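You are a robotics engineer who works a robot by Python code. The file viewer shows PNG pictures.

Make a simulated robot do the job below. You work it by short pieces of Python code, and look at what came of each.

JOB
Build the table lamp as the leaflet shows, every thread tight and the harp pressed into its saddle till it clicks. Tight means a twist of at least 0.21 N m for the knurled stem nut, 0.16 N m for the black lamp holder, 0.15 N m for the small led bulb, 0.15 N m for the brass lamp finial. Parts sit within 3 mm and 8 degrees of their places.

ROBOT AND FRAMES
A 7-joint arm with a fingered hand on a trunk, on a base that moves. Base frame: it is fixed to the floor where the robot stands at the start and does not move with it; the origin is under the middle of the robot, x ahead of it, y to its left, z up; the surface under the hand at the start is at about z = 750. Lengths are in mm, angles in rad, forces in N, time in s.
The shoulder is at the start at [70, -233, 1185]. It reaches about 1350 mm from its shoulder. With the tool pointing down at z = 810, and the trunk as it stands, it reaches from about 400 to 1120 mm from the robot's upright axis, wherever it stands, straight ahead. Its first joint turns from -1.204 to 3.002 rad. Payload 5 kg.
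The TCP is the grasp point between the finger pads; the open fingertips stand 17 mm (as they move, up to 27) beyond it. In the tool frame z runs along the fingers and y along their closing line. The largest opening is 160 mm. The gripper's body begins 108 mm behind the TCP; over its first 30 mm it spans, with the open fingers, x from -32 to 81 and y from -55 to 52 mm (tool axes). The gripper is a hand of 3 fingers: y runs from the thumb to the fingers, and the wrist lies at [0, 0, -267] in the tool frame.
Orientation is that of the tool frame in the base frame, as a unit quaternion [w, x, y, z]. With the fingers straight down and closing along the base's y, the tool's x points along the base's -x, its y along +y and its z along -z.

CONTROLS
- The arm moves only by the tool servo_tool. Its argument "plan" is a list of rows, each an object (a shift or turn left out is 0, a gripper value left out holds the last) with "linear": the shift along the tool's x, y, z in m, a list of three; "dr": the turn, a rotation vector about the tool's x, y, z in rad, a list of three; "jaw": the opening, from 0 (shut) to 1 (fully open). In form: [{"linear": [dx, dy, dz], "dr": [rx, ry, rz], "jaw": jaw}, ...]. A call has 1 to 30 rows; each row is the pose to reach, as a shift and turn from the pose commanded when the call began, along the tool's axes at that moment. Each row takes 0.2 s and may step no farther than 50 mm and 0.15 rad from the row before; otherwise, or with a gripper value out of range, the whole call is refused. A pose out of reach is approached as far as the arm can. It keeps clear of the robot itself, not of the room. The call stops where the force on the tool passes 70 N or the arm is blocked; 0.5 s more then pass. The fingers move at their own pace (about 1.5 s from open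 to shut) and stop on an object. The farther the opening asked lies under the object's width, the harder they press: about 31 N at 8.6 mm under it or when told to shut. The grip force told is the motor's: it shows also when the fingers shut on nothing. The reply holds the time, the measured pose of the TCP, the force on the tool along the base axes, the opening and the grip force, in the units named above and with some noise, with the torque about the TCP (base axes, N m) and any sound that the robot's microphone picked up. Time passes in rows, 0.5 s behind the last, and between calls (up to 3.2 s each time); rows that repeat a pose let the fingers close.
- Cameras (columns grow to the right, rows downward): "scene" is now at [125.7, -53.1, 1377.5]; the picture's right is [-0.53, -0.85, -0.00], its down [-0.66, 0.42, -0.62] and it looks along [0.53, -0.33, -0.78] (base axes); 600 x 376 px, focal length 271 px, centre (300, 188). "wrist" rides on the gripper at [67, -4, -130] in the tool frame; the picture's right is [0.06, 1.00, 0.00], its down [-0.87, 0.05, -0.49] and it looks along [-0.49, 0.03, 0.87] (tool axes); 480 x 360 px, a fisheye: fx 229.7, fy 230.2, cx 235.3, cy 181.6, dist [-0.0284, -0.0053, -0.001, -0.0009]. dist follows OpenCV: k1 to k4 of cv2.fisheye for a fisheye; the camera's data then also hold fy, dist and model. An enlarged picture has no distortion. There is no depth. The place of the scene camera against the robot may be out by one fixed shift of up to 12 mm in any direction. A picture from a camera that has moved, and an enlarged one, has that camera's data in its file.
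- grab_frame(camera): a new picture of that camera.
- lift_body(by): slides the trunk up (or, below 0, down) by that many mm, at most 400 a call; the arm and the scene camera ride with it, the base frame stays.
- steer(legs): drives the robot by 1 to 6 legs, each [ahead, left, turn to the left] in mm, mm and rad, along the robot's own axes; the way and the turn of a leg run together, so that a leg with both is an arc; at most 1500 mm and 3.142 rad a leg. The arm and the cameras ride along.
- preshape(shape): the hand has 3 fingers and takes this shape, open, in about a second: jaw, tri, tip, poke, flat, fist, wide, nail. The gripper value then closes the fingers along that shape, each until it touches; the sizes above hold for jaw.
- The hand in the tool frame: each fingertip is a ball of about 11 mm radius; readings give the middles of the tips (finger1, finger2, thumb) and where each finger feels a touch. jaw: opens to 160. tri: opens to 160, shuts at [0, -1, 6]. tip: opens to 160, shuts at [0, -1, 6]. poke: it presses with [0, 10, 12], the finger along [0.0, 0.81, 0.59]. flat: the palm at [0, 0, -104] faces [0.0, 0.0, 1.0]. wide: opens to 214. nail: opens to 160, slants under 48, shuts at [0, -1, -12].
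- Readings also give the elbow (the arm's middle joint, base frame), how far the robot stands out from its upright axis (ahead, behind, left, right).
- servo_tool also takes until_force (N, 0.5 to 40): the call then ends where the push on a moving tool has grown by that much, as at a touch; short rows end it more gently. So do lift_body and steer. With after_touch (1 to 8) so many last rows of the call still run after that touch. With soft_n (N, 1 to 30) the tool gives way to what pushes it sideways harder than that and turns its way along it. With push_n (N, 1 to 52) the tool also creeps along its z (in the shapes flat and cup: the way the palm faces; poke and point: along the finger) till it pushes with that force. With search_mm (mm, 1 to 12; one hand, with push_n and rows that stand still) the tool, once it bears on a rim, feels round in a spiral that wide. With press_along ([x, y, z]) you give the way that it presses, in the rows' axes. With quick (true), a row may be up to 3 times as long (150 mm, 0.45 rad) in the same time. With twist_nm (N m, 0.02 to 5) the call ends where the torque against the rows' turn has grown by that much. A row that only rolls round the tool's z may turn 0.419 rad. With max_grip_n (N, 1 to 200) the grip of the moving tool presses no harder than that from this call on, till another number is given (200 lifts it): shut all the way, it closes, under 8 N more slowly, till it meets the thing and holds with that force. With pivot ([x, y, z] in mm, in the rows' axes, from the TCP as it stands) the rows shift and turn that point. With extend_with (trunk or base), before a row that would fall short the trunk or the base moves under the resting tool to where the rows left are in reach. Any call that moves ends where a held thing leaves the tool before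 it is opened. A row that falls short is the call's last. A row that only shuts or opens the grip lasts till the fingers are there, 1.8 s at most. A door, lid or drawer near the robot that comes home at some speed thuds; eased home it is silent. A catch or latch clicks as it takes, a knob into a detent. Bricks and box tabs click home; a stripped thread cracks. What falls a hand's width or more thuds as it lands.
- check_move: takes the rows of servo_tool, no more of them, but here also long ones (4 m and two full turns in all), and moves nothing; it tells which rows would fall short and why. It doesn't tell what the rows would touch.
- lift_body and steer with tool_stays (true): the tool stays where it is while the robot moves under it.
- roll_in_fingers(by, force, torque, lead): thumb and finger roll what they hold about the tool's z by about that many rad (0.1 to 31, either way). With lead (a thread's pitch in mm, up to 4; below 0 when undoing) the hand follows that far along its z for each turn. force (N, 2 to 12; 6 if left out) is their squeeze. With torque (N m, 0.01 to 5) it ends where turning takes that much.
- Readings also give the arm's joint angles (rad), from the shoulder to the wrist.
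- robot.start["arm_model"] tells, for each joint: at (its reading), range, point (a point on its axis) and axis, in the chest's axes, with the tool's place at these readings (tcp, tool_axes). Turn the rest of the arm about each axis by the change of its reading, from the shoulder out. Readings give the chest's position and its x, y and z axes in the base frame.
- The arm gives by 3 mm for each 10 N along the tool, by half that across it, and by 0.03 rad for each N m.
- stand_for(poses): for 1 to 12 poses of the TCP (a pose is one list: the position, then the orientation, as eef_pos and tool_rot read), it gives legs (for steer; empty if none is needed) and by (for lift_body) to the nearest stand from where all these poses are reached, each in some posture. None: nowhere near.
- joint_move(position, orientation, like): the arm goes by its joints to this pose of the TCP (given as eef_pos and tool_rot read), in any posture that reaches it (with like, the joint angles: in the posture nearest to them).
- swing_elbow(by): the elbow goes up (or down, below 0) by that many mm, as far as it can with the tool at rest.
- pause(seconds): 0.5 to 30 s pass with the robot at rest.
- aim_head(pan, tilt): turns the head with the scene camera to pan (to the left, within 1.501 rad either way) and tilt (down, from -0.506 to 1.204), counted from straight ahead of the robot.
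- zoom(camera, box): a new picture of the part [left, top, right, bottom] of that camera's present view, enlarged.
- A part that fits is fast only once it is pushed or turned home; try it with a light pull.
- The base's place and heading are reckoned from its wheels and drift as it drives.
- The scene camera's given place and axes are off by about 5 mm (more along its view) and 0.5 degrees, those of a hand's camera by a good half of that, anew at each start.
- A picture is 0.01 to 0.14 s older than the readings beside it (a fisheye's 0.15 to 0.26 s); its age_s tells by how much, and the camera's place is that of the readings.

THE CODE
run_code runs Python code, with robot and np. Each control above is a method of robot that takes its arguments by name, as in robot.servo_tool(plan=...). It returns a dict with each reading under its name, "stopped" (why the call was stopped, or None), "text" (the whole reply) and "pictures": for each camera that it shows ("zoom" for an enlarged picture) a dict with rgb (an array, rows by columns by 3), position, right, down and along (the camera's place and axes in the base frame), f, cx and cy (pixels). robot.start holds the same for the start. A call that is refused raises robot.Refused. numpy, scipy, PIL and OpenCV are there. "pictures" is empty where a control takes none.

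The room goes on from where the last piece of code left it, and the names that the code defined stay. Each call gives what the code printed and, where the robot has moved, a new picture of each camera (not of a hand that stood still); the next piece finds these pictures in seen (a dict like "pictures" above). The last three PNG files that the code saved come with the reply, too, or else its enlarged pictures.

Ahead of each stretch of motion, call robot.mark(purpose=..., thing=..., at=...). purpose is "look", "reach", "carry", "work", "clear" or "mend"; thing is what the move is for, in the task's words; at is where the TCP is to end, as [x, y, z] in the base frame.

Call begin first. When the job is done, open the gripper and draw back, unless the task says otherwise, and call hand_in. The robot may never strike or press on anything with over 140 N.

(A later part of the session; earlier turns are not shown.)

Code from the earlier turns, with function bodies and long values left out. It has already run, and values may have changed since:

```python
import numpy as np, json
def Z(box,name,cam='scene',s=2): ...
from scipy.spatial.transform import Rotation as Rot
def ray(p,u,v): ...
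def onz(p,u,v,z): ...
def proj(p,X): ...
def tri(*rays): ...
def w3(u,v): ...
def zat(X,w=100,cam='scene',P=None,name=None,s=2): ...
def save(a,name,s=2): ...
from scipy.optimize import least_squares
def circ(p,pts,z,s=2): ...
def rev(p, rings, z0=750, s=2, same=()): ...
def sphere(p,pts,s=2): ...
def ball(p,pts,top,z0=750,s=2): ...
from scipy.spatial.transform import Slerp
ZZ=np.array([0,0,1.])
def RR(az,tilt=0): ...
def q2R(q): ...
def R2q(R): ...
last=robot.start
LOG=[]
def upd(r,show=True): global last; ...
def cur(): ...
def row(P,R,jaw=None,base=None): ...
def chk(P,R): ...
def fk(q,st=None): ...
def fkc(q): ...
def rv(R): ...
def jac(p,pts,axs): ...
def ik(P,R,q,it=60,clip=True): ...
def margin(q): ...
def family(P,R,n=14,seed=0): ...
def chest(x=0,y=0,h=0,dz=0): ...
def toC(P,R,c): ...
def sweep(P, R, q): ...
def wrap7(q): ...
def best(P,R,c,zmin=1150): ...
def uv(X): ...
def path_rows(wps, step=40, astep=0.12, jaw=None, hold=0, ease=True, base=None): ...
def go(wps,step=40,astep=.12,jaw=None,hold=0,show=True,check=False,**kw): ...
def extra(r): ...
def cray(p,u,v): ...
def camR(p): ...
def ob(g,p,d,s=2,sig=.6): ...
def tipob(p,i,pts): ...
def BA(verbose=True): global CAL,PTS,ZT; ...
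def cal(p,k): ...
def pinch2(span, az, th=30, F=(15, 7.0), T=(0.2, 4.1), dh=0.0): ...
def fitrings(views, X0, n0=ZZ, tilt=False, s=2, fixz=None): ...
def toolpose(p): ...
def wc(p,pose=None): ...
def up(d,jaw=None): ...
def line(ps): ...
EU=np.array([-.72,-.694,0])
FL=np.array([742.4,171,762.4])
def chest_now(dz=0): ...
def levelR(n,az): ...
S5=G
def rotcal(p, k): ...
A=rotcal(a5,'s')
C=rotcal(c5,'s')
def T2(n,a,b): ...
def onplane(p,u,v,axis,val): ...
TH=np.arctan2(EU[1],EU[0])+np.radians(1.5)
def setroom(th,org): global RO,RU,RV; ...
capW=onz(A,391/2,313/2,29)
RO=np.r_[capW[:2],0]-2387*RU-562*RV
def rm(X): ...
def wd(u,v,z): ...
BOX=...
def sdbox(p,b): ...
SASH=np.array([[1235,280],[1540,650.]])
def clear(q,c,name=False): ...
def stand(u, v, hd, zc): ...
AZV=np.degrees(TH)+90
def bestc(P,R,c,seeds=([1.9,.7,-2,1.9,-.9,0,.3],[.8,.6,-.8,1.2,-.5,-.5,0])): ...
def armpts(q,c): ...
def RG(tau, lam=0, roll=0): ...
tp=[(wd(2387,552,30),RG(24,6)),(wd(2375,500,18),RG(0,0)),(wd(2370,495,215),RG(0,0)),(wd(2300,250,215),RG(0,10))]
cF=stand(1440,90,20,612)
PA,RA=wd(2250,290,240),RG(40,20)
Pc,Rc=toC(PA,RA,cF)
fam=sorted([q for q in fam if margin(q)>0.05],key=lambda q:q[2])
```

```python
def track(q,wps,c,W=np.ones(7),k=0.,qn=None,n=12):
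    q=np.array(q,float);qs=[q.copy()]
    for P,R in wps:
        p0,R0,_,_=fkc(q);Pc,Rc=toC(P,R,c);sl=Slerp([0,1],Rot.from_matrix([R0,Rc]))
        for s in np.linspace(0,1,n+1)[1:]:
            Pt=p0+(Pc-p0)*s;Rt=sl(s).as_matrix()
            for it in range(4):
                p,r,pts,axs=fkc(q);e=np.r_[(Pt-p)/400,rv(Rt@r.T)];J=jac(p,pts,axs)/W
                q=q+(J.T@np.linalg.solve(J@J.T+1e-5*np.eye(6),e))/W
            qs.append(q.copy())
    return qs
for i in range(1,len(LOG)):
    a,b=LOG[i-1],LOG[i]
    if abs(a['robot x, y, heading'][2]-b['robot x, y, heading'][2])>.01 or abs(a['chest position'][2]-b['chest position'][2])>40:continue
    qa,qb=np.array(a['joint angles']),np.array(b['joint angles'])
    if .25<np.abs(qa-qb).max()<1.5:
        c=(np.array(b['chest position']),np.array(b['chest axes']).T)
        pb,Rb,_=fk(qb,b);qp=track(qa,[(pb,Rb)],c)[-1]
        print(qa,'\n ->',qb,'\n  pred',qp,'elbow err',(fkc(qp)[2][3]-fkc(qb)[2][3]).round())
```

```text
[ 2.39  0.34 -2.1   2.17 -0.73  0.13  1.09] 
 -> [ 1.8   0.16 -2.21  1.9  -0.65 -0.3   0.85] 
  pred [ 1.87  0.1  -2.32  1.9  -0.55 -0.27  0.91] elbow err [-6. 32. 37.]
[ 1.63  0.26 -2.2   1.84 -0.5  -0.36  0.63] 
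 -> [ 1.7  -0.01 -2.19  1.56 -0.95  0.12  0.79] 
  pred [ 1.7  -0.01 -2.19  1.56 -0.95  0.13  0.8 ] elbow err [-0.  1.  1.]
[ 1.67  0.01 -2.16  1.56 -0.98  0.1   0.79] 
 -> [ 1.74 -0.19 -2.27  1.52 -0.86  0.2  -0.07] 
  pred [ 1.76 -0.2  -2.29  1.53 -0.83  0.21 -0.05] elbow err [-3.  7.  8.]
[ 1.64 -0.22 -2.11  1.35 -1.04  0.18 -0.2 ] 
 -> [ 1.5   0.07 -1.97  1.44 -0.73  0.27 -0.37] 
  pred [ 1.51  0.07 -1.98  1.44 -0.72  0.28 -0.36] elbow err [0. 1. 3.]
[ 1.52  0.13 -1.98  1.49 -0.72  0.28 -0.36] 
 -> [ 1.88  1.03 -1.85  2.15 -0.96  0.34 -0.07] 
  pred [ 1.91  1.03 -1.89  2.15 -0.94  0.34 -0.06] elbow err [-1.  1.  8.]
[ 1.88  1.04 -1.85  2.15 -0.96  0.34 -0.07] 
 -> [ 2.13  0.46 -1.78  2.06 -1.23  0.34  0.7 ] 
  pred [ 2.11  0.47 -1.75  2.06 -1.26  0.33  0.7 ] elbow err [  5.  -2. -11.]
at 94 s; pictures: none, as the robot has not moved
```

```python
def evalpath(qs,c):
    cl=[clear(q,c,True) for q in qs];return round(float(min(margin(q) for q in qs)),2),min(cl),min([x for x in cl if x[1] not in('bar','rleg','wall','skirt')] or [(99,'')])
seq=[(wd(2370,490,235),RG(24,15)),(wd(2380,515,150),RG(22,8)),(wd(2387,550,30),RG(23,6)),(wd(2380,500,18),RG(0,0)),(wd(2370,500,210),RG(15,15))]
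for st in[(1440,90,20,612),(1450,150,25,612),(1420,150,30,612),(1470,170,20,612),(1400,130,35,612)]:
  c=stand(*st)
  for PA,RA in[(wd(2300,380,250),RG(35,25))]:
    Pc,Rc=toC(PA,RA,c)
    fam=sorted([wrap7(q) for q in sweep(Pc,Rc,np.array([.8,.6,-.8,1.2,-.5,-.5,0])) if margin(wrap7(q))>0.03],key=lambda q:q[2])
    print(st)
    for q in fam[-7::2]:
        qs=track(q,seq,c,n=5);print('   ',q,rm(armpts(q,c)[11,:3]).round(),evalpath(qs,c))
```

```text
(1440, 90, 20, 612)
    [ 1.15  0.64 -1.15  1.76 -1.01 -0.48  2.55] [2096. -242.  437.] (-0.81, (-51, 'tray'), (-51, 'tray'))
    [ 1.02  0.58 -0.94  1.75 -1.13 -0.56  2.48] [2078. -223.  380.] (-0.25, (-49, 'tray'), (-49, 'tray'))
    [ 0.9   0.5  -0.73  1.73 -1.26 -0.65  2.41] [2055. -193.  325.] (-0.9, (-62, 'straw'), (-62, 'straw'))
    [ 0.81  0.4  -0.54  1.71 -1.39 -0.75  2.35] [2028. -151.  276.] (-0.06, (-19, 'tray'), (-19, 'tray'))
(1450, 150, 25, 612)
    [ 1.1   0.87 -1.12  1.9  -0.98 -0.45  2.58] [2101. -245.  455.] (0.08, (-37, 'tray'), (-37, 'tray'))
    [ 0.96  0.81 -0.91  1.89 -1.1  -0.5   2.53] [2086. -231.  400.] (0.01, (-23, 'tray'), (-23, 'tray'))
    [ 0.83  0.73 -0.7   1.88 -1.23 -0.57  2.48] [2068. -205.  345.] (-0.07, (-21, 'rleg'), (-11, 'tray'))
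    [ 0.73  0.62 -0.5   1.86 -1.37 -0.65  2.43] [2046. -167.  291.] (-0.16, (-29, 'rleg'), (0, 'tray'))
(1420, 150, 30, 612)
    [ 0.98  0.94 -0.95  1.88 -1.02 -0.44  2.53] [2077. -237.  436.] (0.05, (-25, 'tray'), (-25, 'tray'))
    [ 0.84  0.87 -0.73  1.87 -1.13 -0.5   2.48] [2062. -219.  384.] (-0.02, (-15, 'rleg'), (-11, 'tray'))
    [ 0.73  0.77 -0.53  1.85 -1.26 -0.57  2.43] [2044. -190.  330.] (-0.1, (-24, 'rleg'), (2, 'tray'))
    [ 0.65  0.65 -0.33  1.84 -1.41 -0.65  2.38] [2023. -147.  278.] (-0.19, (-28, 'rleg'), (15, 'tray'))
(1470, 170, 20, 612)
    [ 1.14  0.8  -1.18  1.92 -0.98 -0.45  2.59] [2101. -245.  455.] (0.08, (-39, 'tray'), (-39, 'tray'))
    [ 0.99  0.75 -0.96  1.91 -1.1  -0.5   2.53] [2086. -230.  399.] (0.01, (-25, 'tray'), (-25, 'tray'))
    [ 0.87  0.67 -0.75  1.89 -1.24 -0.57  2.48] [2068. -204.  342.] (-0.07, (-21, 'rleg'), (-13, 'tray'))
    [ 0.76  0.56 -0.56  1.88 -1.38 -0.65  2.43] [2046. -165.  288.] (-0.17, (-30, 'rleg'), (-1, 'tray'))
(1400, 130, 35, 612)
    [ 0.93  1.01 -0.9   1.86 -1.   -0.43  2.53] [2074. -237.  443.] (0.05, (-23, 'tray'), (-23, 'tray'))
    [ 0.8   0.94 -0.68  1.85 -1.11 -0.49  2.48] [2061. -221.  393.] (-0.02, (-14, 'rleg'), (-10, 'tray'))
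    [ 0.69  0.84 -0.47  1.83 -1.24 -0.56  2.42] [2043. -194.  339.] (-0.09, (-21, 'rleg'), (2, 'tray'))
    [ 0.62  0.71 -0.27  1.82 -1.38 -0.64  2.37] [2022. -153.  286.] (-0.17, (-24, 'rleg'), (15, 'tray'))
at 94 s; pictures: none, as the robot has not moved
```

```python
pin=(wd(2387,550,30),RG(23,6))
back=[(wd(2380,515,150),RG(22,10)),(wd(2365,490,230),RG(22,20)),(wd(2300,380,250),RG(20,45))]
fwd=[(wd(2375,500,18),RG(0,0)),(wd(2370,500,200),RG(12,15)),(wd(2365,490,230),RG(18,22)),(wd(2300,380,250),RG(20,45))]
for st in[(1440,90,20,612),(1450,150,25,612),(1420,150,30,612),(1470,170,15,612),(1440,150,20,612),(1400,130,25,612)]:
    c=stand(*st);Pc,Rc=toC(*pin,c)
    fam=sorted([wrap7(q) for q in sweep(Pc,Rc,np.array([.9,-.15,-.1,.7,-.8,-1.2,1.3])) if margin(wrap7(q))>0.08],key=lambda q:q[2])
    print(st);res=[]
    for q in fam:
        if q[2]<-.7:continue
        q1=track(q,back,c,n=4);q2=track(q,fwd,c,n=4);e1,e2=evalpath(q1,c),evalpath(q2,c)
        res.append((min(e1[0]*250,e2[0]*250,e1[2][0],e2[2][0],e1[1][0]+30),q,e1,e2,q1[-1]))
    for x in sorted(res,key=lambda x:-x[0])[:2]:print('  ',x[1],x[2],x[3],'drive',x[4],rm(armpts(x[4],c)[11,:3]).round())
```

```text
(1440, 90, 20, 612)
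   [ 0.88 -0.16 -0.08  0.73 -0.82 -1.21  1.32] (0.11, (13, 'bar'), (64, 'tray')) (0.13, (13, 'bar'), (52, 'tray')) drive [ 0.57  0.14 -0.35  1.84 -1.08 -1.43  1.7 ] [1915.  -50.  164.]
   [ 0.84 -0.21  0.01  0.78 -0.66 -1.3   1.12] (0.11, (13, 'bar'), (73, 'tray')) (0.14, (13, 'bar'), (59, 'tray')) drive [ 0.51  0.11 -0.33  1.86 -0.82 -1.45  1.41] [1887.  -42.  145.]
(1450, 150, 25, 612)
   [ 0.68 -0.22  0.24  1.1  -0.48 -1.5   0.81] (0.12, (13, 'bar'), (29, 'floor')) (0.18, (13, 'bar'), (28, 'floor')) drive [ 0.35  0.03 -0.05  2.02 -0.62 -1.51  0.99] [1820.   53.   99.]
   [ 0.69 -0.29  0.2   1.11  0.39 -1.51  0.  ] (0.11, (13, 'bar'), (29, 'floor')) (0.11, (13, 'bar'), (31, 'floor')) drive [ 0.34  0.09 -0.28  2.03  0.47 -1.51  0.13] [1828.   30.   99.]
(1420, 150, 30, 612)
   [ 0.74 -0.09  0.3   1.02 -0.81 -1.45  1.12] (0.14, (13, 'bar'), (42, 'floor')) (0.15, (13, 'bar'), (39, 'floor')) drive [ 0.4   0.02  0.16  1.98 -1.1  -1.51  1.33] [1823.   96.  112.]
   [ 0.73 -0.11  0.32  1.04 -0.71 -1.47  1.02] (0.15, (13, 'bar'), (37, 'floor')) (0.17, (13, 'bar'), (35, 'floor')) drive [ 0.38  0.03  0.14  1.99 -0.94 -1.5   1.19] [1814.   90.  107.]
(1470, 170, 15, 612)
   [ 0.68 -0.31  0.09  1.04 -0.53 -1.47  0.87] (0.02, (13, 'bar'), (18, 'self')) (0.09, (13, 'bar'), (27, 'self')) drive [ 0.37 -0.03 -0.21  1.99 -0.69 -1.5   1.05] [1821.   49.  105.]
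   [ 0.69 -0.29  0.09  1.02 -0.64 -1.46  0.97] (0.01, (13, 'bar'), (20, 'self')) (0.08, (13, 'bar'), (28, 'self')) drive [ 0.39 -0.03 -0.19  1.98 -0.83 -1.5   1.17] [1827.   53.  109.]
(1440, 150, 20, 612)
   [ 0.73 -0.26  0.16  0.99 -0.4  -1.46  0.75] (0.1, (13, 'bar'), (38, 'floor')) (0.14, (13, 'bar'), (37, 'floor')) drive [ 0.38  0.02 -0.17  1.96 -0.5  -1.48  0.91] [1816.   36.  108.]
   [ 0.72 -0.27  0.16  1.01 -0.29 -1.46  0.64] (0.1, (13, 'bar'), (36, 'floor')) (0.13, (13, 'bar'), (35, 'floor')) drive [ 0.38  0.02 -0.19  1.97 -0.37 -1.48  0.8 ] [1811.   35.  106.]
(1400, 130, 25, 612)
   [ 0.8  -0.17  0.21  0.88 -0.45 -1.4   0.81] (0.18, (13, 'bar'), (49, 'floor')) (0.23, (13, 'bar'), (47, 'floor')) drive [ 0.42  0.07 -0.09  1.9  -0.57 -1.46  0.98] [1814.   29.  119.]
   [ 0.8  -0.18  0.22  0.89 -0.35 -1.41  0.71] (0.18, (13, 'bar'), (46, 'floor')) (0.22, (13, 'bar'), (45, 'floor')) drive [ 0.41  0.06 -0.1   1.91 -0.43 -1.46  0.86] [1807.   32.  116.]
at 94 s; pictures: none, as the robot has not moved
```

```python
cF=stand(1410,115,24,612)
Pc,Rc=toC(*pin,cF);qp,ok=ik(Pc,Rc,[.82,-.17,.15,.85,-.55,-1.37,.93]);print(qp,ok)
qd=track(qp,back[:2]+[(wd(2340,400,255),RG(18,40))],cF,n=5)[-1];print(qd,evalpath(track(qp,fwd,cF,n=4),cF))
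Pd,Rd,_=fk(qd);q0=np.array(last['joint angles'])
for s in np.linspace(0,1,9):
    p,R,pts=fk(q0+s*(qd-q0));print(round(s,2),rm(p).round(),'elbow',rm(pts[3]).round(),'wrist',rm(pts[5]).round())
```

```text
[ 0.82 -0.17  0.15  0.84 -0.54 -1.36  0.93] True
[ 0.54  0.01 -0.08  1.75 -0.69 -1.53  1.09] (0.21, (13, 'bar'), (55, 'floor'))
0.0 [1068. -130. 1193.] elbow [1190. -600. 1599.] wrist [1061. -175. 1456.]
0.12 [1020.   -8. 1201.] elbow [1220. -547. 1517.] wrist [1026. -124. 1441.]
0.25 [ 982.   93. 1243.] elbow [1236. -504. 1425.] wrist [1003.  -88. 1437.]
0.38 [ 981.  163. 1303.] elbow [1235. -471. 1326.] wrist [1000.  -67. 1438.]
0.5 [1035.  196. 1355.] elbow [1217. -450. 1223.] wrist [1024.  -58. 1435.]
0.62 [1140.  189. 1364.] elbow [1182. -441. 1122.] wrist [1072.  -64. 1415.]
0.75 [1267.  139. 1301.] elbow [1129. -443. 1026.] wrist [1138.  -85. 1367.]
0.88 [1374.   44. 1162.] elbow [1060. -455.  940.] wrist [1208. -126. 1283.]
1.0 [1416.  -90.  967.] elbow [ 976. -476.  868.] wrist [1264. -190. 1163.]
at 94 s; pictures: none, as the robot has not moved
```

```python
robot.mark(purpose='mend',thing='brass base cap (reach it under the second table)',at=[float(v) for v in wd(2387,550,30)])
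try:
    r=upd(robot.joint_move(position=[float(v) for v in Pd],orientation=R2q(Rd),like=[float(v) for v in qd]));extra(r)
    print(rm(np.array(r['elbow'])),rm(np.array(r['eef_pos'])),r['trunk travel left (down, up)'])
except robot.Refused as e: print('refused',e)
```

```text
t 100.6 stop None pos [-367.5, -743.7, 968.0] az 321.8 tilt -18.2 roll 39.8 F [-0.7, 0.2, 0.1] T [0.01, -0.02, 0.0] gap 37.3 grip 0.0
     {'fingertips': [[14.8, 29.9, 5.6], [-15.4, 29.2, 5.9], [-0.2, -30.6, 5.4]], 'joint angles': [0.984, 0.499, -0.829, 1.686, -1.342, -1.028, 2.463], 'elbow': [-595.0, -207.3, 1068.2]}
[]
[1193.32 -628.85 1068.2 ] [1415.95  -90.41  968.  ] [-719.0, 221.0]
at 101 s; pictures: scene, wrist
```

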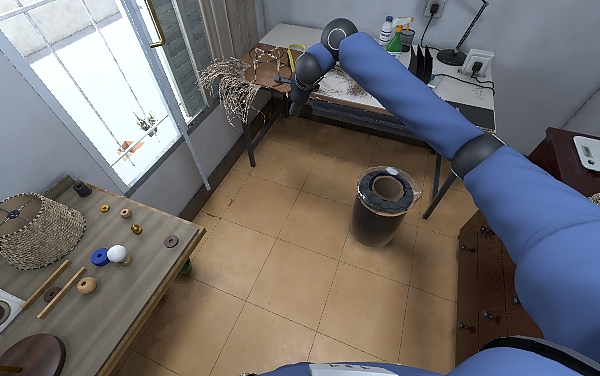

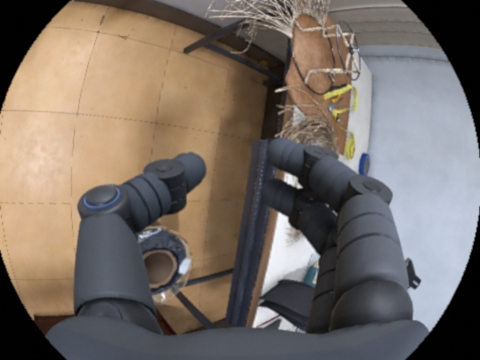

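```python
c=chest_now();q0=np.array(last['joint angles']);p,R,_,_=fkc(q0)
for q in sorted(sweep(p,R,q0),key=lambda q:fkc(q)[2][3][2]):
    e=c[1]@fkc(q)[2][3]+c[0]
    if e[2]<1120:print(q,round(margin(q),2),rm(e).round())
```

```text
[ 0.51  0.01 -0.2   1.78 -0.02 -1.54  0.53] 0.41 [ 963. -481.  857.]
[ 0.51  0.01 -0.18  1.78 -0.13 -1.54  0.63] 0.41 [ 963. -481.  857.]
[ 0.52  0.01 -0.16  1.78 -0.25 -1.54  0.72] 0.41 [ 965. -480.  858.]
[ 0.52  0.01 -0.14  1.78 -0.36 -1.54  0.82] 0.41 [ 966. -479.  859.]
[ 0.53  0.01 -0.12  1.77 -0.48 -1.54  0.91] 0.41 [ 969. -477.  861.]
[ 0.54  0.01 -0.11  1.77 -0.59 -1.54  1.01] 0.41 [ 972. -475.  864.]
[ 0.55  0.   -0.09  1.76 -0.7  -1.54  1.11] 0.41 [ 976. -473.  867.]
[ 0.56  0.   -0.08  1.75 -0.81 -1.54  1.2 ] 0.41 [ 981. -470.  871.]
[ 0.57  0.   -0.06  1.74 -0.92 -1.53  1.3 ] 0.41 [ 986. -468.  875.]
[ 0.58  0.01 -0.06  1.73 -1.03 -1.53  1.4 ] 0.41 [ 992. -466.  880.]
[ 0.6   0.01 -0.05  1.71 -1.14 -1.53  1.51] 0.33 [ 999. -464.  885.]
[ 0.62  0.01 -0.05  1.7  -1.25 -1.53  1.61] 0.22 [1006. -463.  891.]
[ 0.63  0.02 -0.05  1.69 -1.35 -1.52  1.72] 0.12 [1015. -463.  897.]
[ 0.65  0.04 -0.07  1.67 -1.44 -1.5   1.83] 0.03 [1026. -466.  904.]
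[ 0.67  0.07 -0.11  1.66 -1.51 -1.48  1.94] -0.05 [1041. -474.  912.]
[ 0.69  0.11 -0.17  1.65 -1.55 -1.43  2.04] -0.08 [1059. -490.  922.]
[ 0.72  0.17 -0.25  1.65 -1.55 -1.38  2.13] -0.09 [1081. -513.  935.]
[ 0.75  0.23 -0.34  1.66 -1.53 -1.32  2.2 ] -0.07 [1103. -536.  951.]
[ 0.79  0.3  -0.43  1.66 -1.5  -1.25  2.26] -0.03 [1125. -559.  970.]
[ 0.83  0.35 -0.53  1.67 -1.46 -1.19  2.31] 0.0 [1145. -580.  991.]
[ 0.88  0.41 -0.63  1.67 -1.42 -1.14  2.37] 0.04 [1164. -598. 1015.]
[ 0.93  0.46 -0.73  1.68 -1.38 -1.08  2.42] 0.08 [1181. -614. 1041.]
[ 0.98  0.5  -0.83  1.69 -1.34 -1.03  2.46] 0.12 [1197. -627. 1069.]
[ 1.05  0.54 -0.93  1.69 -1.3  -0.98  2.51] 0.17 [1211. -638. 1097.]
at 101 s; pictures: none, as the robot has not moved
```

```python
qi=np.array([0.58,0.0,-0.08,1.7,-0.55,-1.25,1.1])
Pi,Ri,_=fk(qi);print(rm(Pi),Ri[:,2]@RU,Ri[:,2]@RV,Ri[2,2])
qs=track(q0,[(Pi,Ri)],c);print(qs[-1],min(margin(q) for q in qs))
p,R,_,_=fkc(qs[-1])
for q in sorted(sweep(p,R,qs[-1]),key=lambda q:fkc(q)[2][3][2])[::2]:
    e=c[1]@fkc(q)[2][3]+c[0]
    if e[2]<1120:print(q,round(margin(q),2),rm(e).round())
r=go([(Pi,Ri)],check=True)
dz=880-last['elbow'][2]
r=upd(robot.swing_elbow(by=float(dz)));extra(r);print(rm(np.array(r['elbow'])))
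```

```text
[1451.62  -28.2  1025.77] 0.6002311956853466 0.5752415180617536 -0.5556188743274904
[ 0.95  0.54 -0.83  1.68 -0.8  -0.91  2.16] 0.12407999999999997
[ 0.56 -0.1  -0.01  1.71 -0.35 -1.28  0.81] 0.3 [ 950. -422.  873.]
[ 0.56 -0.06 -0.03  1.71 -0.43 -1.27  0.92] 0.34 [ 964. -438.  874.]
[ 0.55 -0.21  0.04  1.72 -0.09 -1.3   0.46] 0.19 [ 913. -378.  877.]
[ 0.55 -0.24  0.06  1.72 -0.   -1.3   0.35] 0.16 [ 903. -363.  880.]
[ 0.55 -0.27  0.08  1.72  0.09 -1.3   0.23] 0.13 [ 893. -349.  885.]
[ 0.55 -0.31  0.1   1.72  0.18 -1.3   0.12] 0.09 [ 884. -334.  891.]
[ 0.56 -0.34  0.12  1.71  0.26 -1.29  0.  ] 0.06 [ 876. -319.  899.]
[ 0.65  0.17 -0.24  1.68 -0.75 -1.17  1.5 ] 0.58 [1055. -530.  907.]
[ 0.67  0.23 -0.3   1.68 -0.78 -1.13  1.61] 0.63 [1076. -551.  921.]
[ 0.74  0.34 -0.46  1.68 -0.82 -1.06  1.81] 0.64 [1119. -591.  958.]
[ 0.84  0.45 -0.63  1.68 -0.82 -0.99  2.  ] 0.64 [1158. -627. 1005.]
[ 0.95  0.54 -0.83  1.68 -0.8  -0.91  2.16] 0.67 [1192. -654. 1060.]
[ 1.08  0.61 -1.03  1.68 -0.76 -0.85  2.3 ] 0.71 [1218. -671. 1118.]
t 101.8 stop None pos [-349.8, -814.0, 1025.8] az 306.9 tilt -40.6 roll 42.1 F [1.4, -0.8, -0.1] T [0.02, -0.01, 0.0] gap 37.3 grip 0.1
     {'fingertips': [[14.8, 29.9, 5.6], [-15.4, 29.2, 5.9], [-0.2, -30.6, 5.4]], 'joint angles': [0.951, 0.522, -0.812, 1.676, -0.831, -0.935, 2.162], 'elbow': [-605.7, -188.3, 1060.0], "joints allow a turn about the tool's z of": [2.618, -6.109]}
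t 104.2 stop None pos [-349.1, -812.4, 1025.9] az 306.4 tilt -41.2 roll 42.1 F [-0.2, -0.2, -0.3] T [0.01, 0.05, 0.01] gap 37.3 grip 0.0
     {'fingertips': [[14.8, 29.9, 5.6], [-15.4, 29.2, 5.9], [-0.2, -30.6, 5.4]], 'joint angles': [0.585, 0.01, -0.101, 1.7, -0.545, -1.255, 1.117], 'elbow': [-337.6, -173.8, 880.3]}
[]
[ 988.86 -468.93  880.3 ]
at 104 s; pictures: scene, wrist
```

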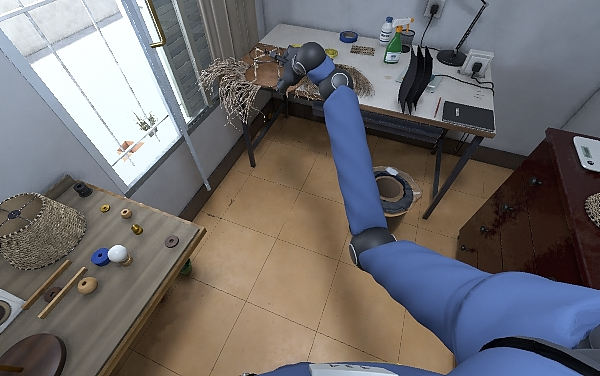

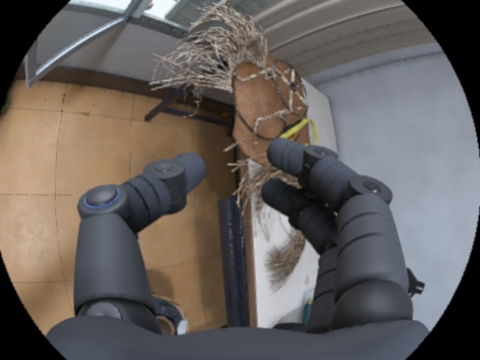

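```python
r=upd(robot.lift_body(by=-380),False)
r=upd(robot.lift_body(by=-335));print(r['trunk travel left (down, up)'],r['chest position'],r['stands out'],rm(np.array(r['elbow'])),rm(np.array(r['eef_pos'])))
r=upd(robot.aim_head(pan=0.0,tilt=0.55),False)
G=robot.grab_frame(camera='scene')['pictures']['scene'];save(G['rgb'],'a',2)
a6=zat(wd(2250,480,150),130,P=G,name='b')
```

```text
t 114.0 stop None pos [-348.7, -813.2, 311.1] az 306.5 tilt -41.1 roll 42.4 F [-0.5, -0.2, -0.4] T [0.03, 0.03, -0.01] gap 37.3 grip 0.1
     {'fingertips': [[14.8, 29.9, 5.6], [-15.4, 29.2, 5.9], [-0.2, -30.6, 5.4]], 'joint angles': [0.585, 0.012, -0.105, 1.696, -0.529, -1.25, 1.103], 'elbow': [-340.8, -174.5, 167.1]}
[-4.0, 936.0] [-11.8, 162.9, 614.8] [1069.0, 280.0, 280.0, 306.0] [ 991.61 -470.72  167.1 ] [1452.28  -28.26  311.1 ]
at 115 s; pictures: scene, wrist, a.png, b.png
```

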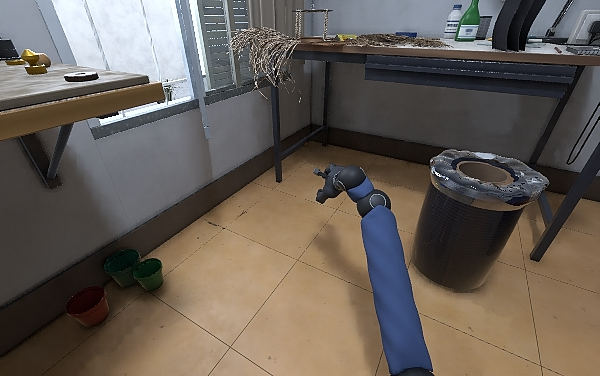

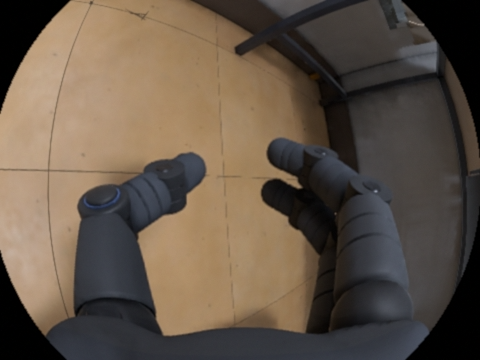

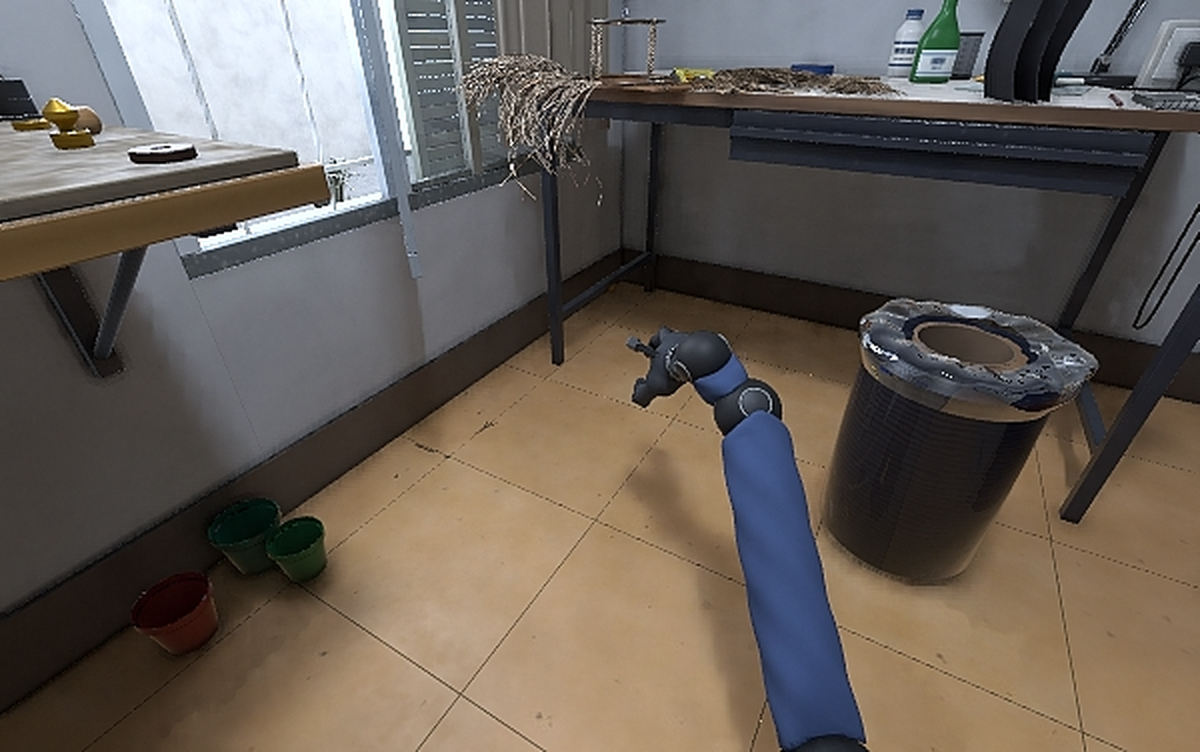

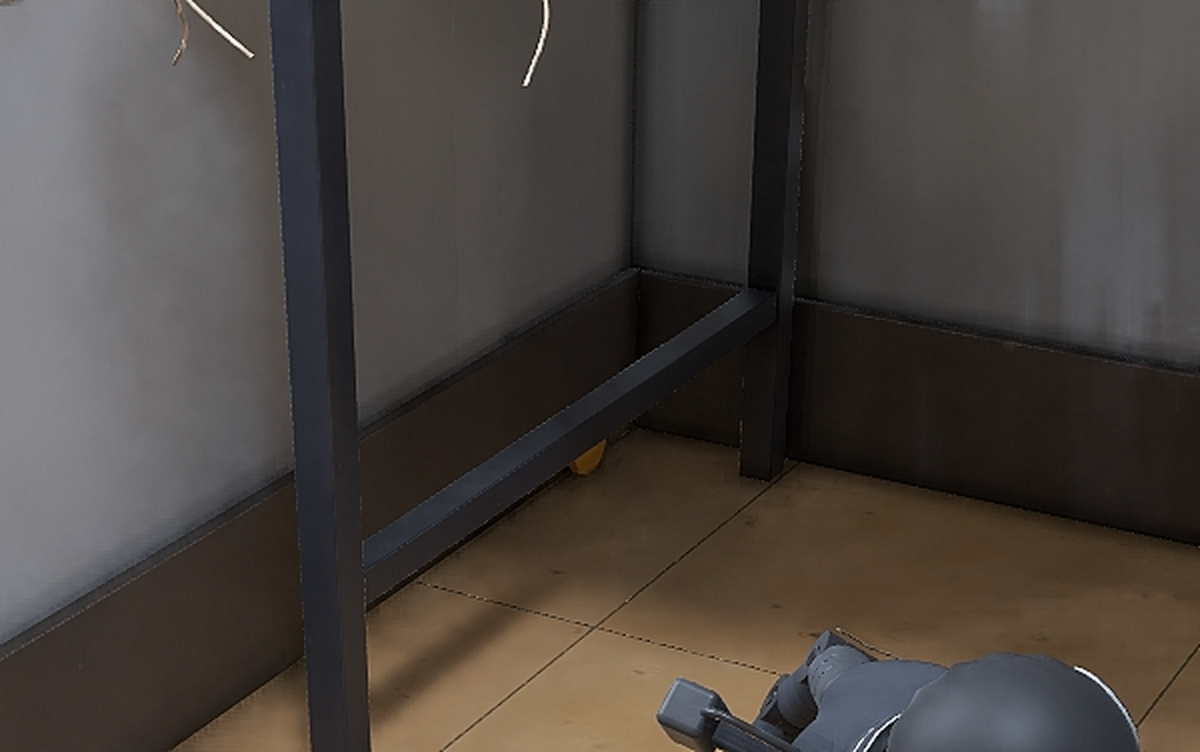

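```python
c_,d_,e_=circ(G,[(824,505),(835,540),(870,570),(920,585),(968,572)],0);print('bin',rm(np.r_[c_,0]),d_)
A6=a6
print('feet',[rm(onz(A6,u/2,v/2,0)).round() for u,v in[(740,476),(770,480),(785,471),(635,427),(180,745),(300,660)]])
rf=onz(A6,740/2,476/2,0)
for n,a in dict(top=(748,289),top2=(775,296),bot=(775,321)).items():print(n,rm(onplane(A6,a[0]/2,a[1]/2,RU,(rf-FL)@RU)).round())
sk=onz(A6,300/2,660/2,0);print('skirt top',rm(onplane(A6,290/2,478/2,RV,(sk-FL)@RV)).round())
X,e=tri(ray(G,732/2,160/2),ray(A,685/2,304/2));print('tray corner',rm(X),e)
X,e=tri(ray(G,416/2,277/2),ray(C,667/2,680/2));print('sash',rm(X),e)
X,e=tri(ray(G,323/2,165/2),ray(S5,410/2,458/2));print('our corner',rm(X),e)
def legs_to(wps):
    x,y,h=last['robot x, y, heading'];legs=[]
    for u,v,hd in wps:
        X=wd(u,v,0);H=TH+np.radians(hd);dh=(H-h+np.pi)%(2*np.pi)-np.pi
        d=Rot.from_euler('z',-h).apply(X-[x,y,0])[:2]
        s,k=(np.sin(dh)/dh,(1-np.cos(dh))/dh) if abs(dh)>1e-6 else (1,0)
        a=np.linalg.solve([[s,-k],[k,s]],d);legs.append([float(a[0]),float(a[1]),float(dh)]);x,y,h=X[0],X[1],H
    return legs
q=np.array(last['joint angles']);W=[(518,-473,30),(1010,-290,36),(1260,-30,27)]
for a,b in zip(W[:-1],W[1:]):
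    for s in np.linspace(0,1,5):
        w=np.array(a)*(1-s)+np.array(b)*s;c=stand(*w,615);p=rm(c[1]@fkc(q)[0]+c[0])
        print(w,clear(q,c,True),'hand',p.round(),'corner dist',np.hypot(w[0]-945,w[1]-31).round())
print(legs_to(W[1:]))
```

```text
bin [1618.31 -521.74    0.  ] 273.479750521678
feet [array([2450.,  453.,    0.]), array([2455.,  428.,    0.]), array([2479.,  425.,    0.]), array([2502.,  583.,    0.]), array([1835.,  580.,    0.]), array([1982.,  581.,    0.])]
top [2450.  453.  164.]
top2 [2450.  429.  162.]
bot [2450.  428.  141.]
skirt top [1983.  581.  143.]
tray corner [1773.8   -43.36  636.47] [2.93847473588405, 2.9384747358839753]
sash [1211.55  265.39  521.15] [2.483457091439704, 2.483457091439719]
our corner [938.47  27.85 755.62] [0.030951680994820912, 0.030951680994846048]
[ 518. -473.   30.] (100, 'floor') hand [1449.  -29.  319.] corner dist 661.0
[ 641.   -427.25   31.5 ] (100, 'floor') hand [1560.   41.  319.] corner dist 550.0
[ 764.  -381.5   33. ] (88, 'bin') hand [1670.  111.  319.] corner dist 450.0
[ 887.   -335.75   34.5 ] (36, 'bin') hand [1780.  180.  319.] corner dist 371.0
[1010. -290.   36.] (9, 'bin') hand [1889.  249.  319.] corner dist 328.0
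[1010. -290.   36.] (9, 'bin') hand [1889.  249.  319.] corner dist 328.0
[1072.5  -225.     33.75] (19, 'bin') hand [1972.  279.  319.] corner dist 286.0
[1135.  -160.    31.5] (16, 'bin') hand [2054.  308.  319.] corner dist 269.0
[1197.5   -95.     29.25] (52, 'bin') hand [2134.  337.  319.] corner dist 282.0
[1260.  -30.   27.] (100, 'floor') hand [2213.  365.  319.] corner dist 321.0
[[512.718085333991, -114.84962354186356, 0.10391849813436504], [349.36873748705904, 91.155488132993, -0.15707963267948966]]
at 115 s; pictures: none, as the robot has not moved
```

```python
r=upd(robot.steer(legs=legs_to([(1010,-295,36),(1255,-35,27)])));extra(r)
print(rm(np.r_[r['robot x, y, heading'][:2],0]),np.degrees(r['robot x, y, heading'][2]-TH),rm(np.array(r['eef_pos'])))
G=robot.grab_frame(camera='scene')['pictures']['scene'];save(G['rgb'],'a',2)
a7=zat(wd(2380,520,90),100,P=G,name='b')
W7=robot.grab_frame(camera='wrist')['pictures']['wrist']
b7=zat(wd(2400,530,80),130,'wrist',P=W7,name='c')
```

```text
t 120.2 stop None pos [-607.9, -1619.4, 311.7] az 303.1 tilt -41.2 roll 42.3 F [0.5, -1.4, 0.3] T [0.06, 0.03, -0.01] gap 37.3 grip 0.0
     {'fingertips': [[14.8, 29.9, 5.6], [-15.4, 29.2, 5.9], [-0.2, -30.6, 5.4]], 'joint angles': [0.585, 0.01, -0.103, 1.696, -0.529, -1.25, 1.103], 'elbow': [-560.6, -982.0, 169.4]}
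[]
[1244.63  -33.99    0.  ] 26.780049211317063 [2208.63  352.65  311.7 ]
at 120 s; pictures: scene, wrist, a.png, b.png, c.png
```

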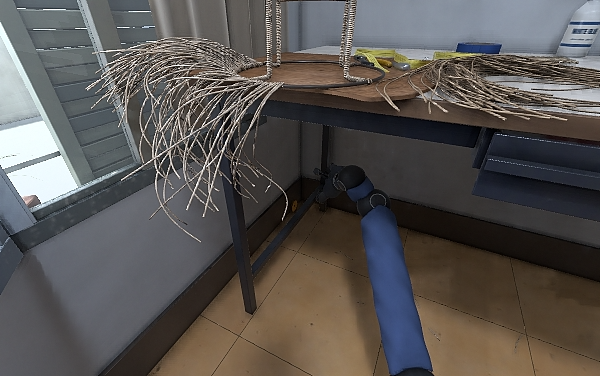

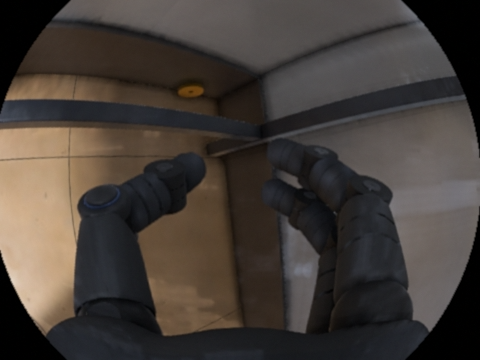

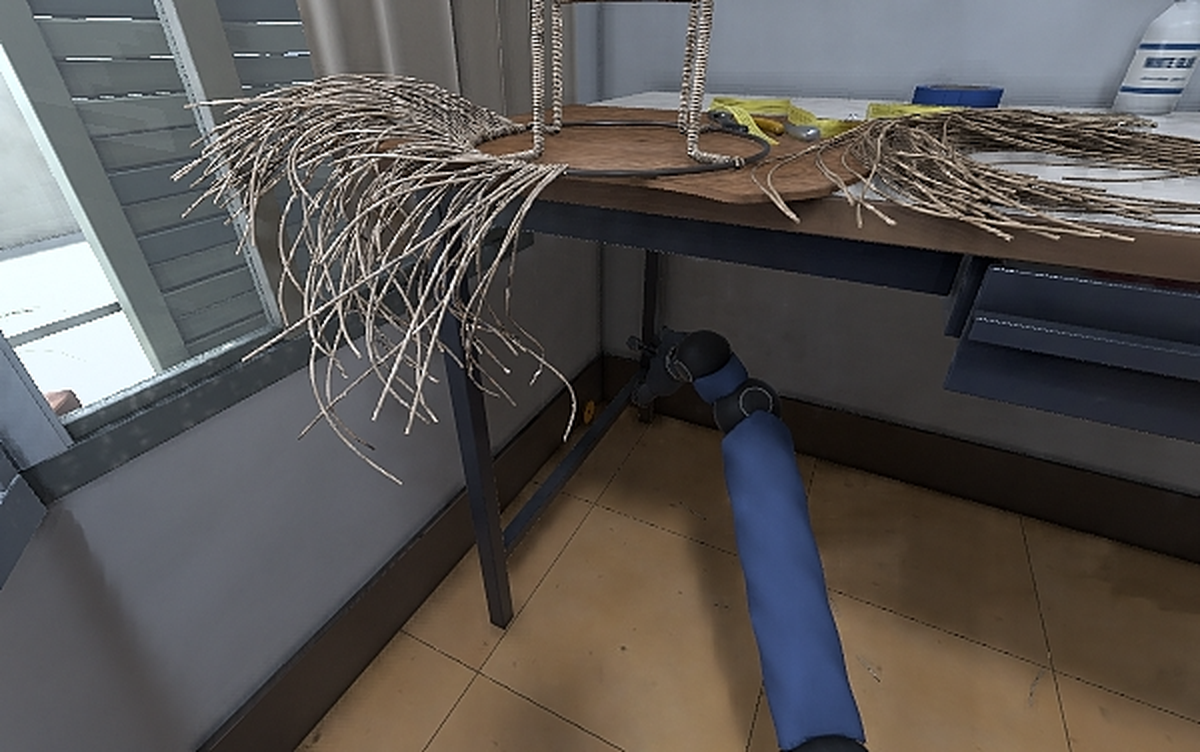

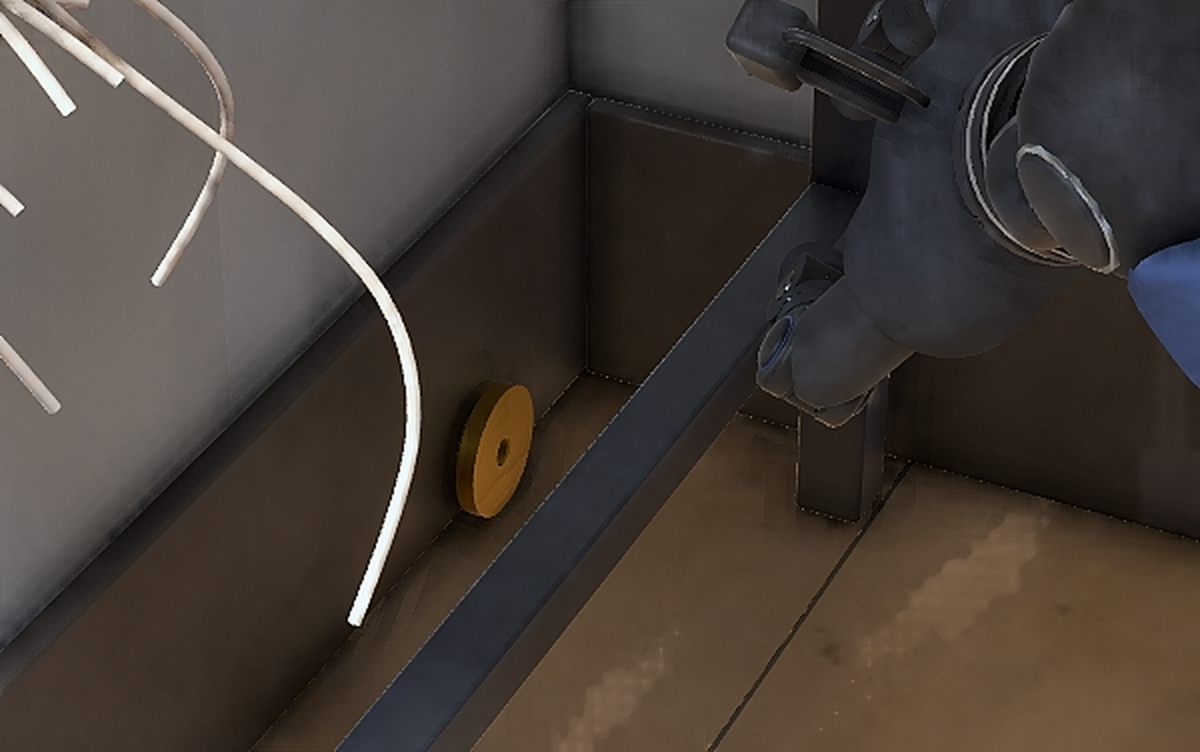

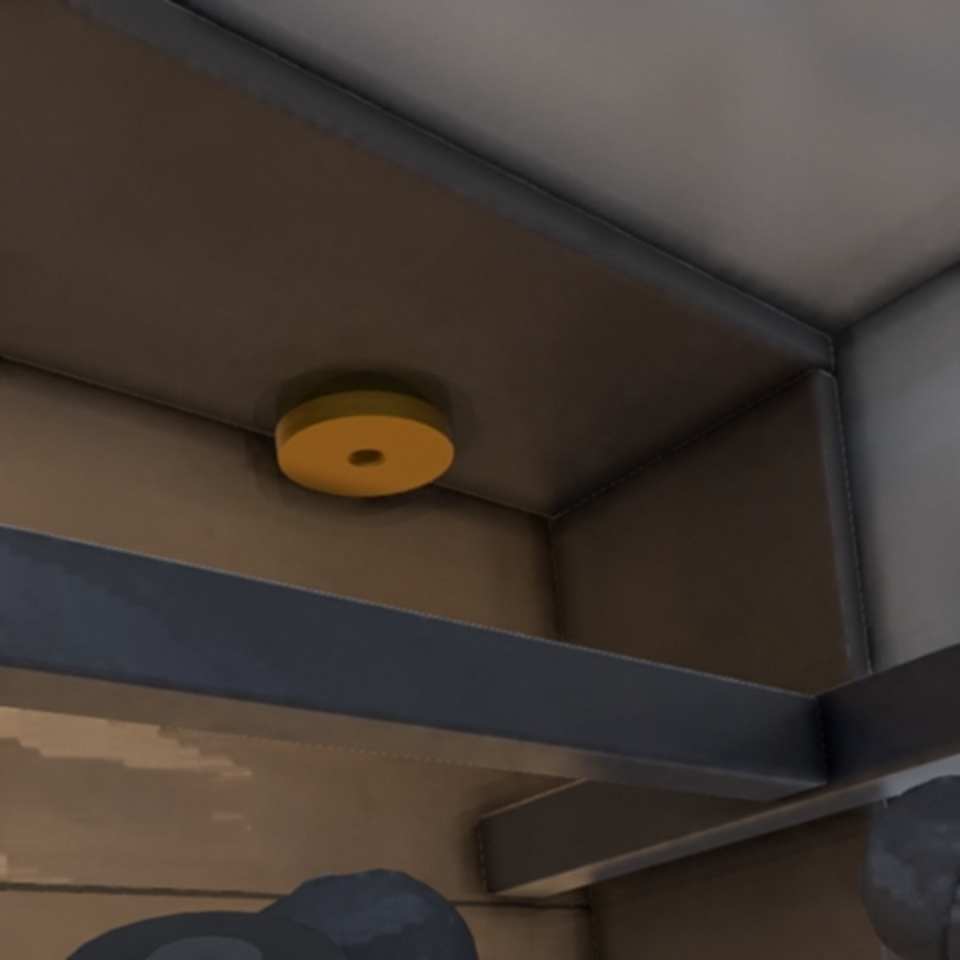

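```python
B=wc(b7);A7=rotcal(a7,'s')
sk=[onz(B,u/2,v/2,0) for u,v in[(0,356),(275,437),(440,487),(551,518)]]
c1,d1=line(sk);d1=d1*np.sign(d1@RU[:2]);print('wall dir',np.degrees(np.arctan2(d1[1],d1[0])),np.degrees(TH),rm(np.array(sk)))
print('scene sk',[rm(onz(A7,u/2,v/2,0)).round(1) for u,v in[(255,750),(440,535),(587,370)]],[rm(onz(G,u/2,v/2,0)).round(1) for u,v in[(300,750),(470,560)]])
print('leg',[rm(onz(B,u/2,v/2,0)).round(1) for u,v in[(481,820),(488,893)]],[rm(onz(A7,u/2,v/2,0)).round(1) for u,v in[(799,510),(858,521)]])
for n,a,b in[('corner foot',(587,370),(551,518)),('corner top',(588,100),(825,372)),('wall corner',(570,90),(835,335)),('bar end inner',(812,183),(820,697)),('hole',(503,452),(366,457))]:
    X,e=tri(ray(A7,a[0]/2,a[1]/2),ray(B,b[0]/2,b[1]/2));print(n,rm(X).round(1),round(e[0],1))
face=[(58.1,0,[(276,458),(290,431),(325,417),(365,414),(415,422),(445,438),(454,455),(440,478),(405,493),(365,497),(315,490),(288,476)]),(58.1,7.2,[(290,411),(325,395),(365,390),(410,397),(438,411)])]
def fitcap(views,X0,n0,zc=None):
    data=[(ray(p,u/2,v/2),d,h) for p,rings in views for d,h,pts in rings for u,v in pts]
    a=np.cross(n0,[.3,.5,.8]);a/=np.linalg.norm(a);b=np.cross(n0,a)
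    def N(x):n=n0+x[3]*a+x[4]*b;return n/np.linalg.norm(n)
    def f(x):
        n=N(x);out=[]
        for (o,dd),d,h in data:
            C=x[:3]+n*h;t=((C-o)@n)/(dd@n);Q=o+t*dd-C;r=np.linalg.norm(Q);e=Q/r;m=np.cross(np.cross(n,e),dd);m/=np.linalg.norm(m)
            out.append((r-d/2)*abs(m@e))
        if zc is not None:out.append(x[2]-zc)
        return out
    r=least_squares(f,np.r_[X0,0,0]);return r.x[:3],N(r.x),round(float(np.abs(r.fun).max()),2)
for zc in(None,29):
    X,n,e=fitcap([(B,face)],wd(2387,560,29),RV,zc);print(rm(X),n@RU,n@RV,n[2],e)
```

```text
wall dir -134.22101706796718 -134.55341047542493 [[2274.65  592.19    0.  ]
 [2366.55  592.76    0.  ]
 [2436.51  592.64    0.  ]
 [2492.26  593.68    0.  ]]
scene sk [array([2208.1,  582.2,   -0. ]), array([2361.2,  583.7,    0. ]), array([2500.3,  583. ,    0. ])] [array([1530.4,  575.4,    0. ]), array([1897.4,  568.8,    0. ])]
leg [array([2439.9,  464.3,    0. ]), array([2439.7,  436.4,    0. ])] [array([2445.6,  454.3,    0. ]), array([2449.7,  428.7,    0. ])]
corner foot [2459.9  567.8   32.7] 5.1
corner top [2419.7  542.9  192.9] 0.0
wall corner [2419.4  551.   196.7] 1.0
bar end inner [2463.7  467.2  148.9] 4.8
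hole [2364.8  558.6   52.2] 4.3
[2110.97  315.41  403.32] 0.5171973667558765 0.4732946826677037 -0.713091177325358 0.04
[2382.67  577.52   29.14] 0.013403928601507464 0.9999061616562084 -0.0028288831707714655 0.51
at 120 s; pictures: none, as the robot has not moved
```

```python
def onv(p,u,v,val):
    o,d=ray(p,u/2,v/2);return rm(o+d*(val-(o-RO)@RV)/(d@RV)).round(1)
def onu(p,u,v,val):
    o,d=ray(p,u/2,v/2);return rm(o+d*(val-(o-RO)@RU)/(d@RU)).round(1)
print('skirt top',onv(B,825,372,592.7),onv(B,300,125,592.7),'wall',rm(onz(B,835/2,335/2,139)),rm(onz(B,175/2,0,139)))
print('bar',onu(B,820,697,2440),onu(B,825,780,2440),onu(B,770,800,2440))
BOX.update(skirt=([0,592.7,0],[2600,700,142]),wall=([0,606,0],[2700,900,2500]),bar=([1812,437,138],[2470,464,164]),rleg=([2440,436,0],[2470,465,700]),fleg=([1812,428,0],[1845,462,700]),tray=([1765,-700,630],[2300,-35,700]))
cF=stand(1412,128,24,615);c=chest_now()
PA,RA=wd(2330,410,260),RG(18,38)
Pc,Rc=toC(PA,RA,cF);Pn,Rn=c[1]@Pc+c[0],c[1]@Rc
qs=track(last['joint angles'],[(Pn,Rn)],c);print(rm(Pn),qs[-1],evalpath(qs,c))
pin=(wd(2383,572,30),RG(23,6))
seq=[(wd(2362,505,230),RG(22,20)),(wd(2376,535,150),RG(22,10)),pin,(wd(2372,520,18),RG(0,0)),(wd(2368,518,200),RG(12,15)),(PA,RA)]
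q2=track(qs[-1],seq,cF,n=4)
for q in q2[::4]:print(q,round(margin(q),2),clear(q,cF,True),rm(armpts(q,cF)[11,:3]).round())
```

```text
skirt top [2497.7  592.7  138.2] [2295.7  592.7  135.8] wall [2505.    607.87  139.  ] [2263.27  605.83  139.  ]
bar [2440.   463.4  163.4] [2440.   438.8  161.8] [2440.   438.   140.1]
[2154.38  291.42  255.25] [ 0.53 -0.05 -0.03  1.77 -0.68 -1.58  1.03] (0.35, (81, 'floor'), (81, 'floor'))
[ 0.53 -0.05 -0.03  1.77 -0.68 -1.58  1.03] 0.35 (83, 'floor') [1845.  103.  153.]
[ 0.72 -0.24  0.18  1.41 -0.65 -1.67  0.94] 0.16 (91, 'tray') [1869.  222.  230.]
[ 0.78 -0.23  0.22  1.15 -0.6  -1.61  0.94] 0.17 (56, 'rleg') [1894.  226.  253.]
[ 0.81 -0.18  0.14  0.84 -0.52 -1.36  0.92] 0.23 (23, 'bar') [1920.  206.  264.]
[ 0.93 -0.13 -0.09  0.64 -0.41 -1.58  0.98] 0.27 (40, 'wall') [1964.  210.  317.]
[ 0.78 -0.18  0.02  1.25 -0.53 -1.73  1.  ] 0.22 (82, 'tray') [1907.  208.  253.]
[ 0.53 -0.05 -0.04  1.77 -0.64 -1.58  0.99] 0.35 (82, 'floor') [1844.  102.  152.]
at 120 s; pictures: none, as the robot has not moved
```

```python
r=upd(robot.aim_head(pan=1.45,tilt=0.75),False)
G2=robot.grab_frame(camera='scene')['pictures']['scene'];save(G2['rgb'],'a',2);print(rm(G2['position']),last['chest position'])
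```

```text
[1265.78   76.22  821.5 ] [-213.2, -666.1, 614.6]
at 122 s; pictures: scene, wrist, a.png
```

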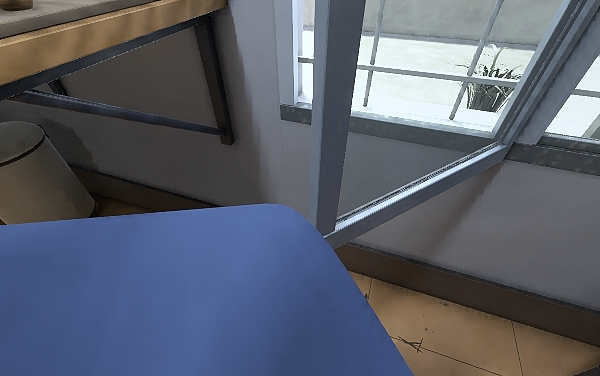

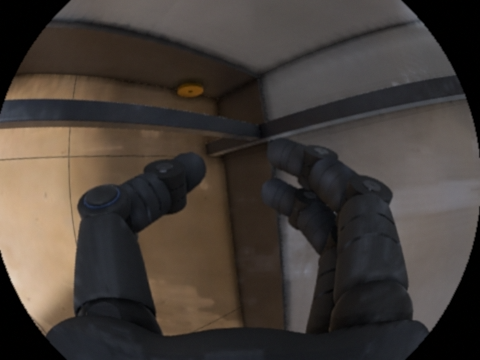

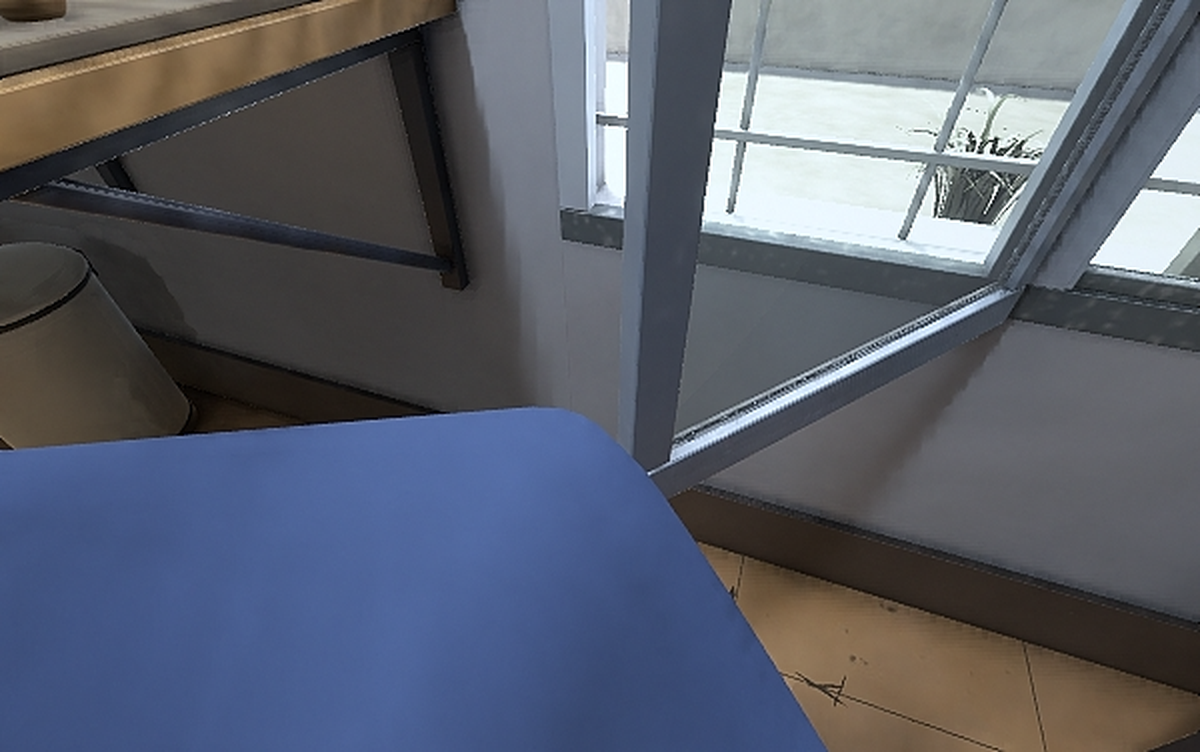

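```python
c=chest_now()
for dz in(60,90,120,140):
    print(dz,[(c[1].T@(onz(G2,u/2,v/2,615+dz)-c[0])).round()[:2].tolist() for u,v in[(0,450),(540,407),(590,420),(660,485),(828,750)]])
h=onv(G2,1012,318,585);print('hinge foot',h)
for a in[(680,493),(850,405)]:print(rm(onz(G2,a[0]/2,a[1]/2,h[2])))
print('stile',rm(onz(G2,672/2,458/2,h[2]+30)),rm(onz(G2,632/2,455/2,h[2]+40)))
```

```text
60 [[-132.0, 238.0], [56.0, 235.0], [73.0, 227.0], [93.0, 195.0], [116.0, 119.0]]
90 [[-92.0, 208.0], [57.0, 206.0], [71.0, 199.0], [86.0, 175.0], [105.0, 114.0]]
120 [[-53.0, 179.0], [58.0, 177.0], [68.0, 172.0], [80.0, 154.0], [94.0, 109.0]]
140 [[-26.0, 159.0], [59.0, 158.0], [67.0, 154.0], [76.0, 140.0], [86.0, 105.0]]
hinge foot [1484.9  585.   517.1]
[1242.43  293.13  517.1 ]
[1347.02  417.15  517.1 ]
stile [1233.56  296.01  547.1 ] [1210.9   281.93  557.1 ]
at 122 s; pictures: none, as the robot has not moved
```

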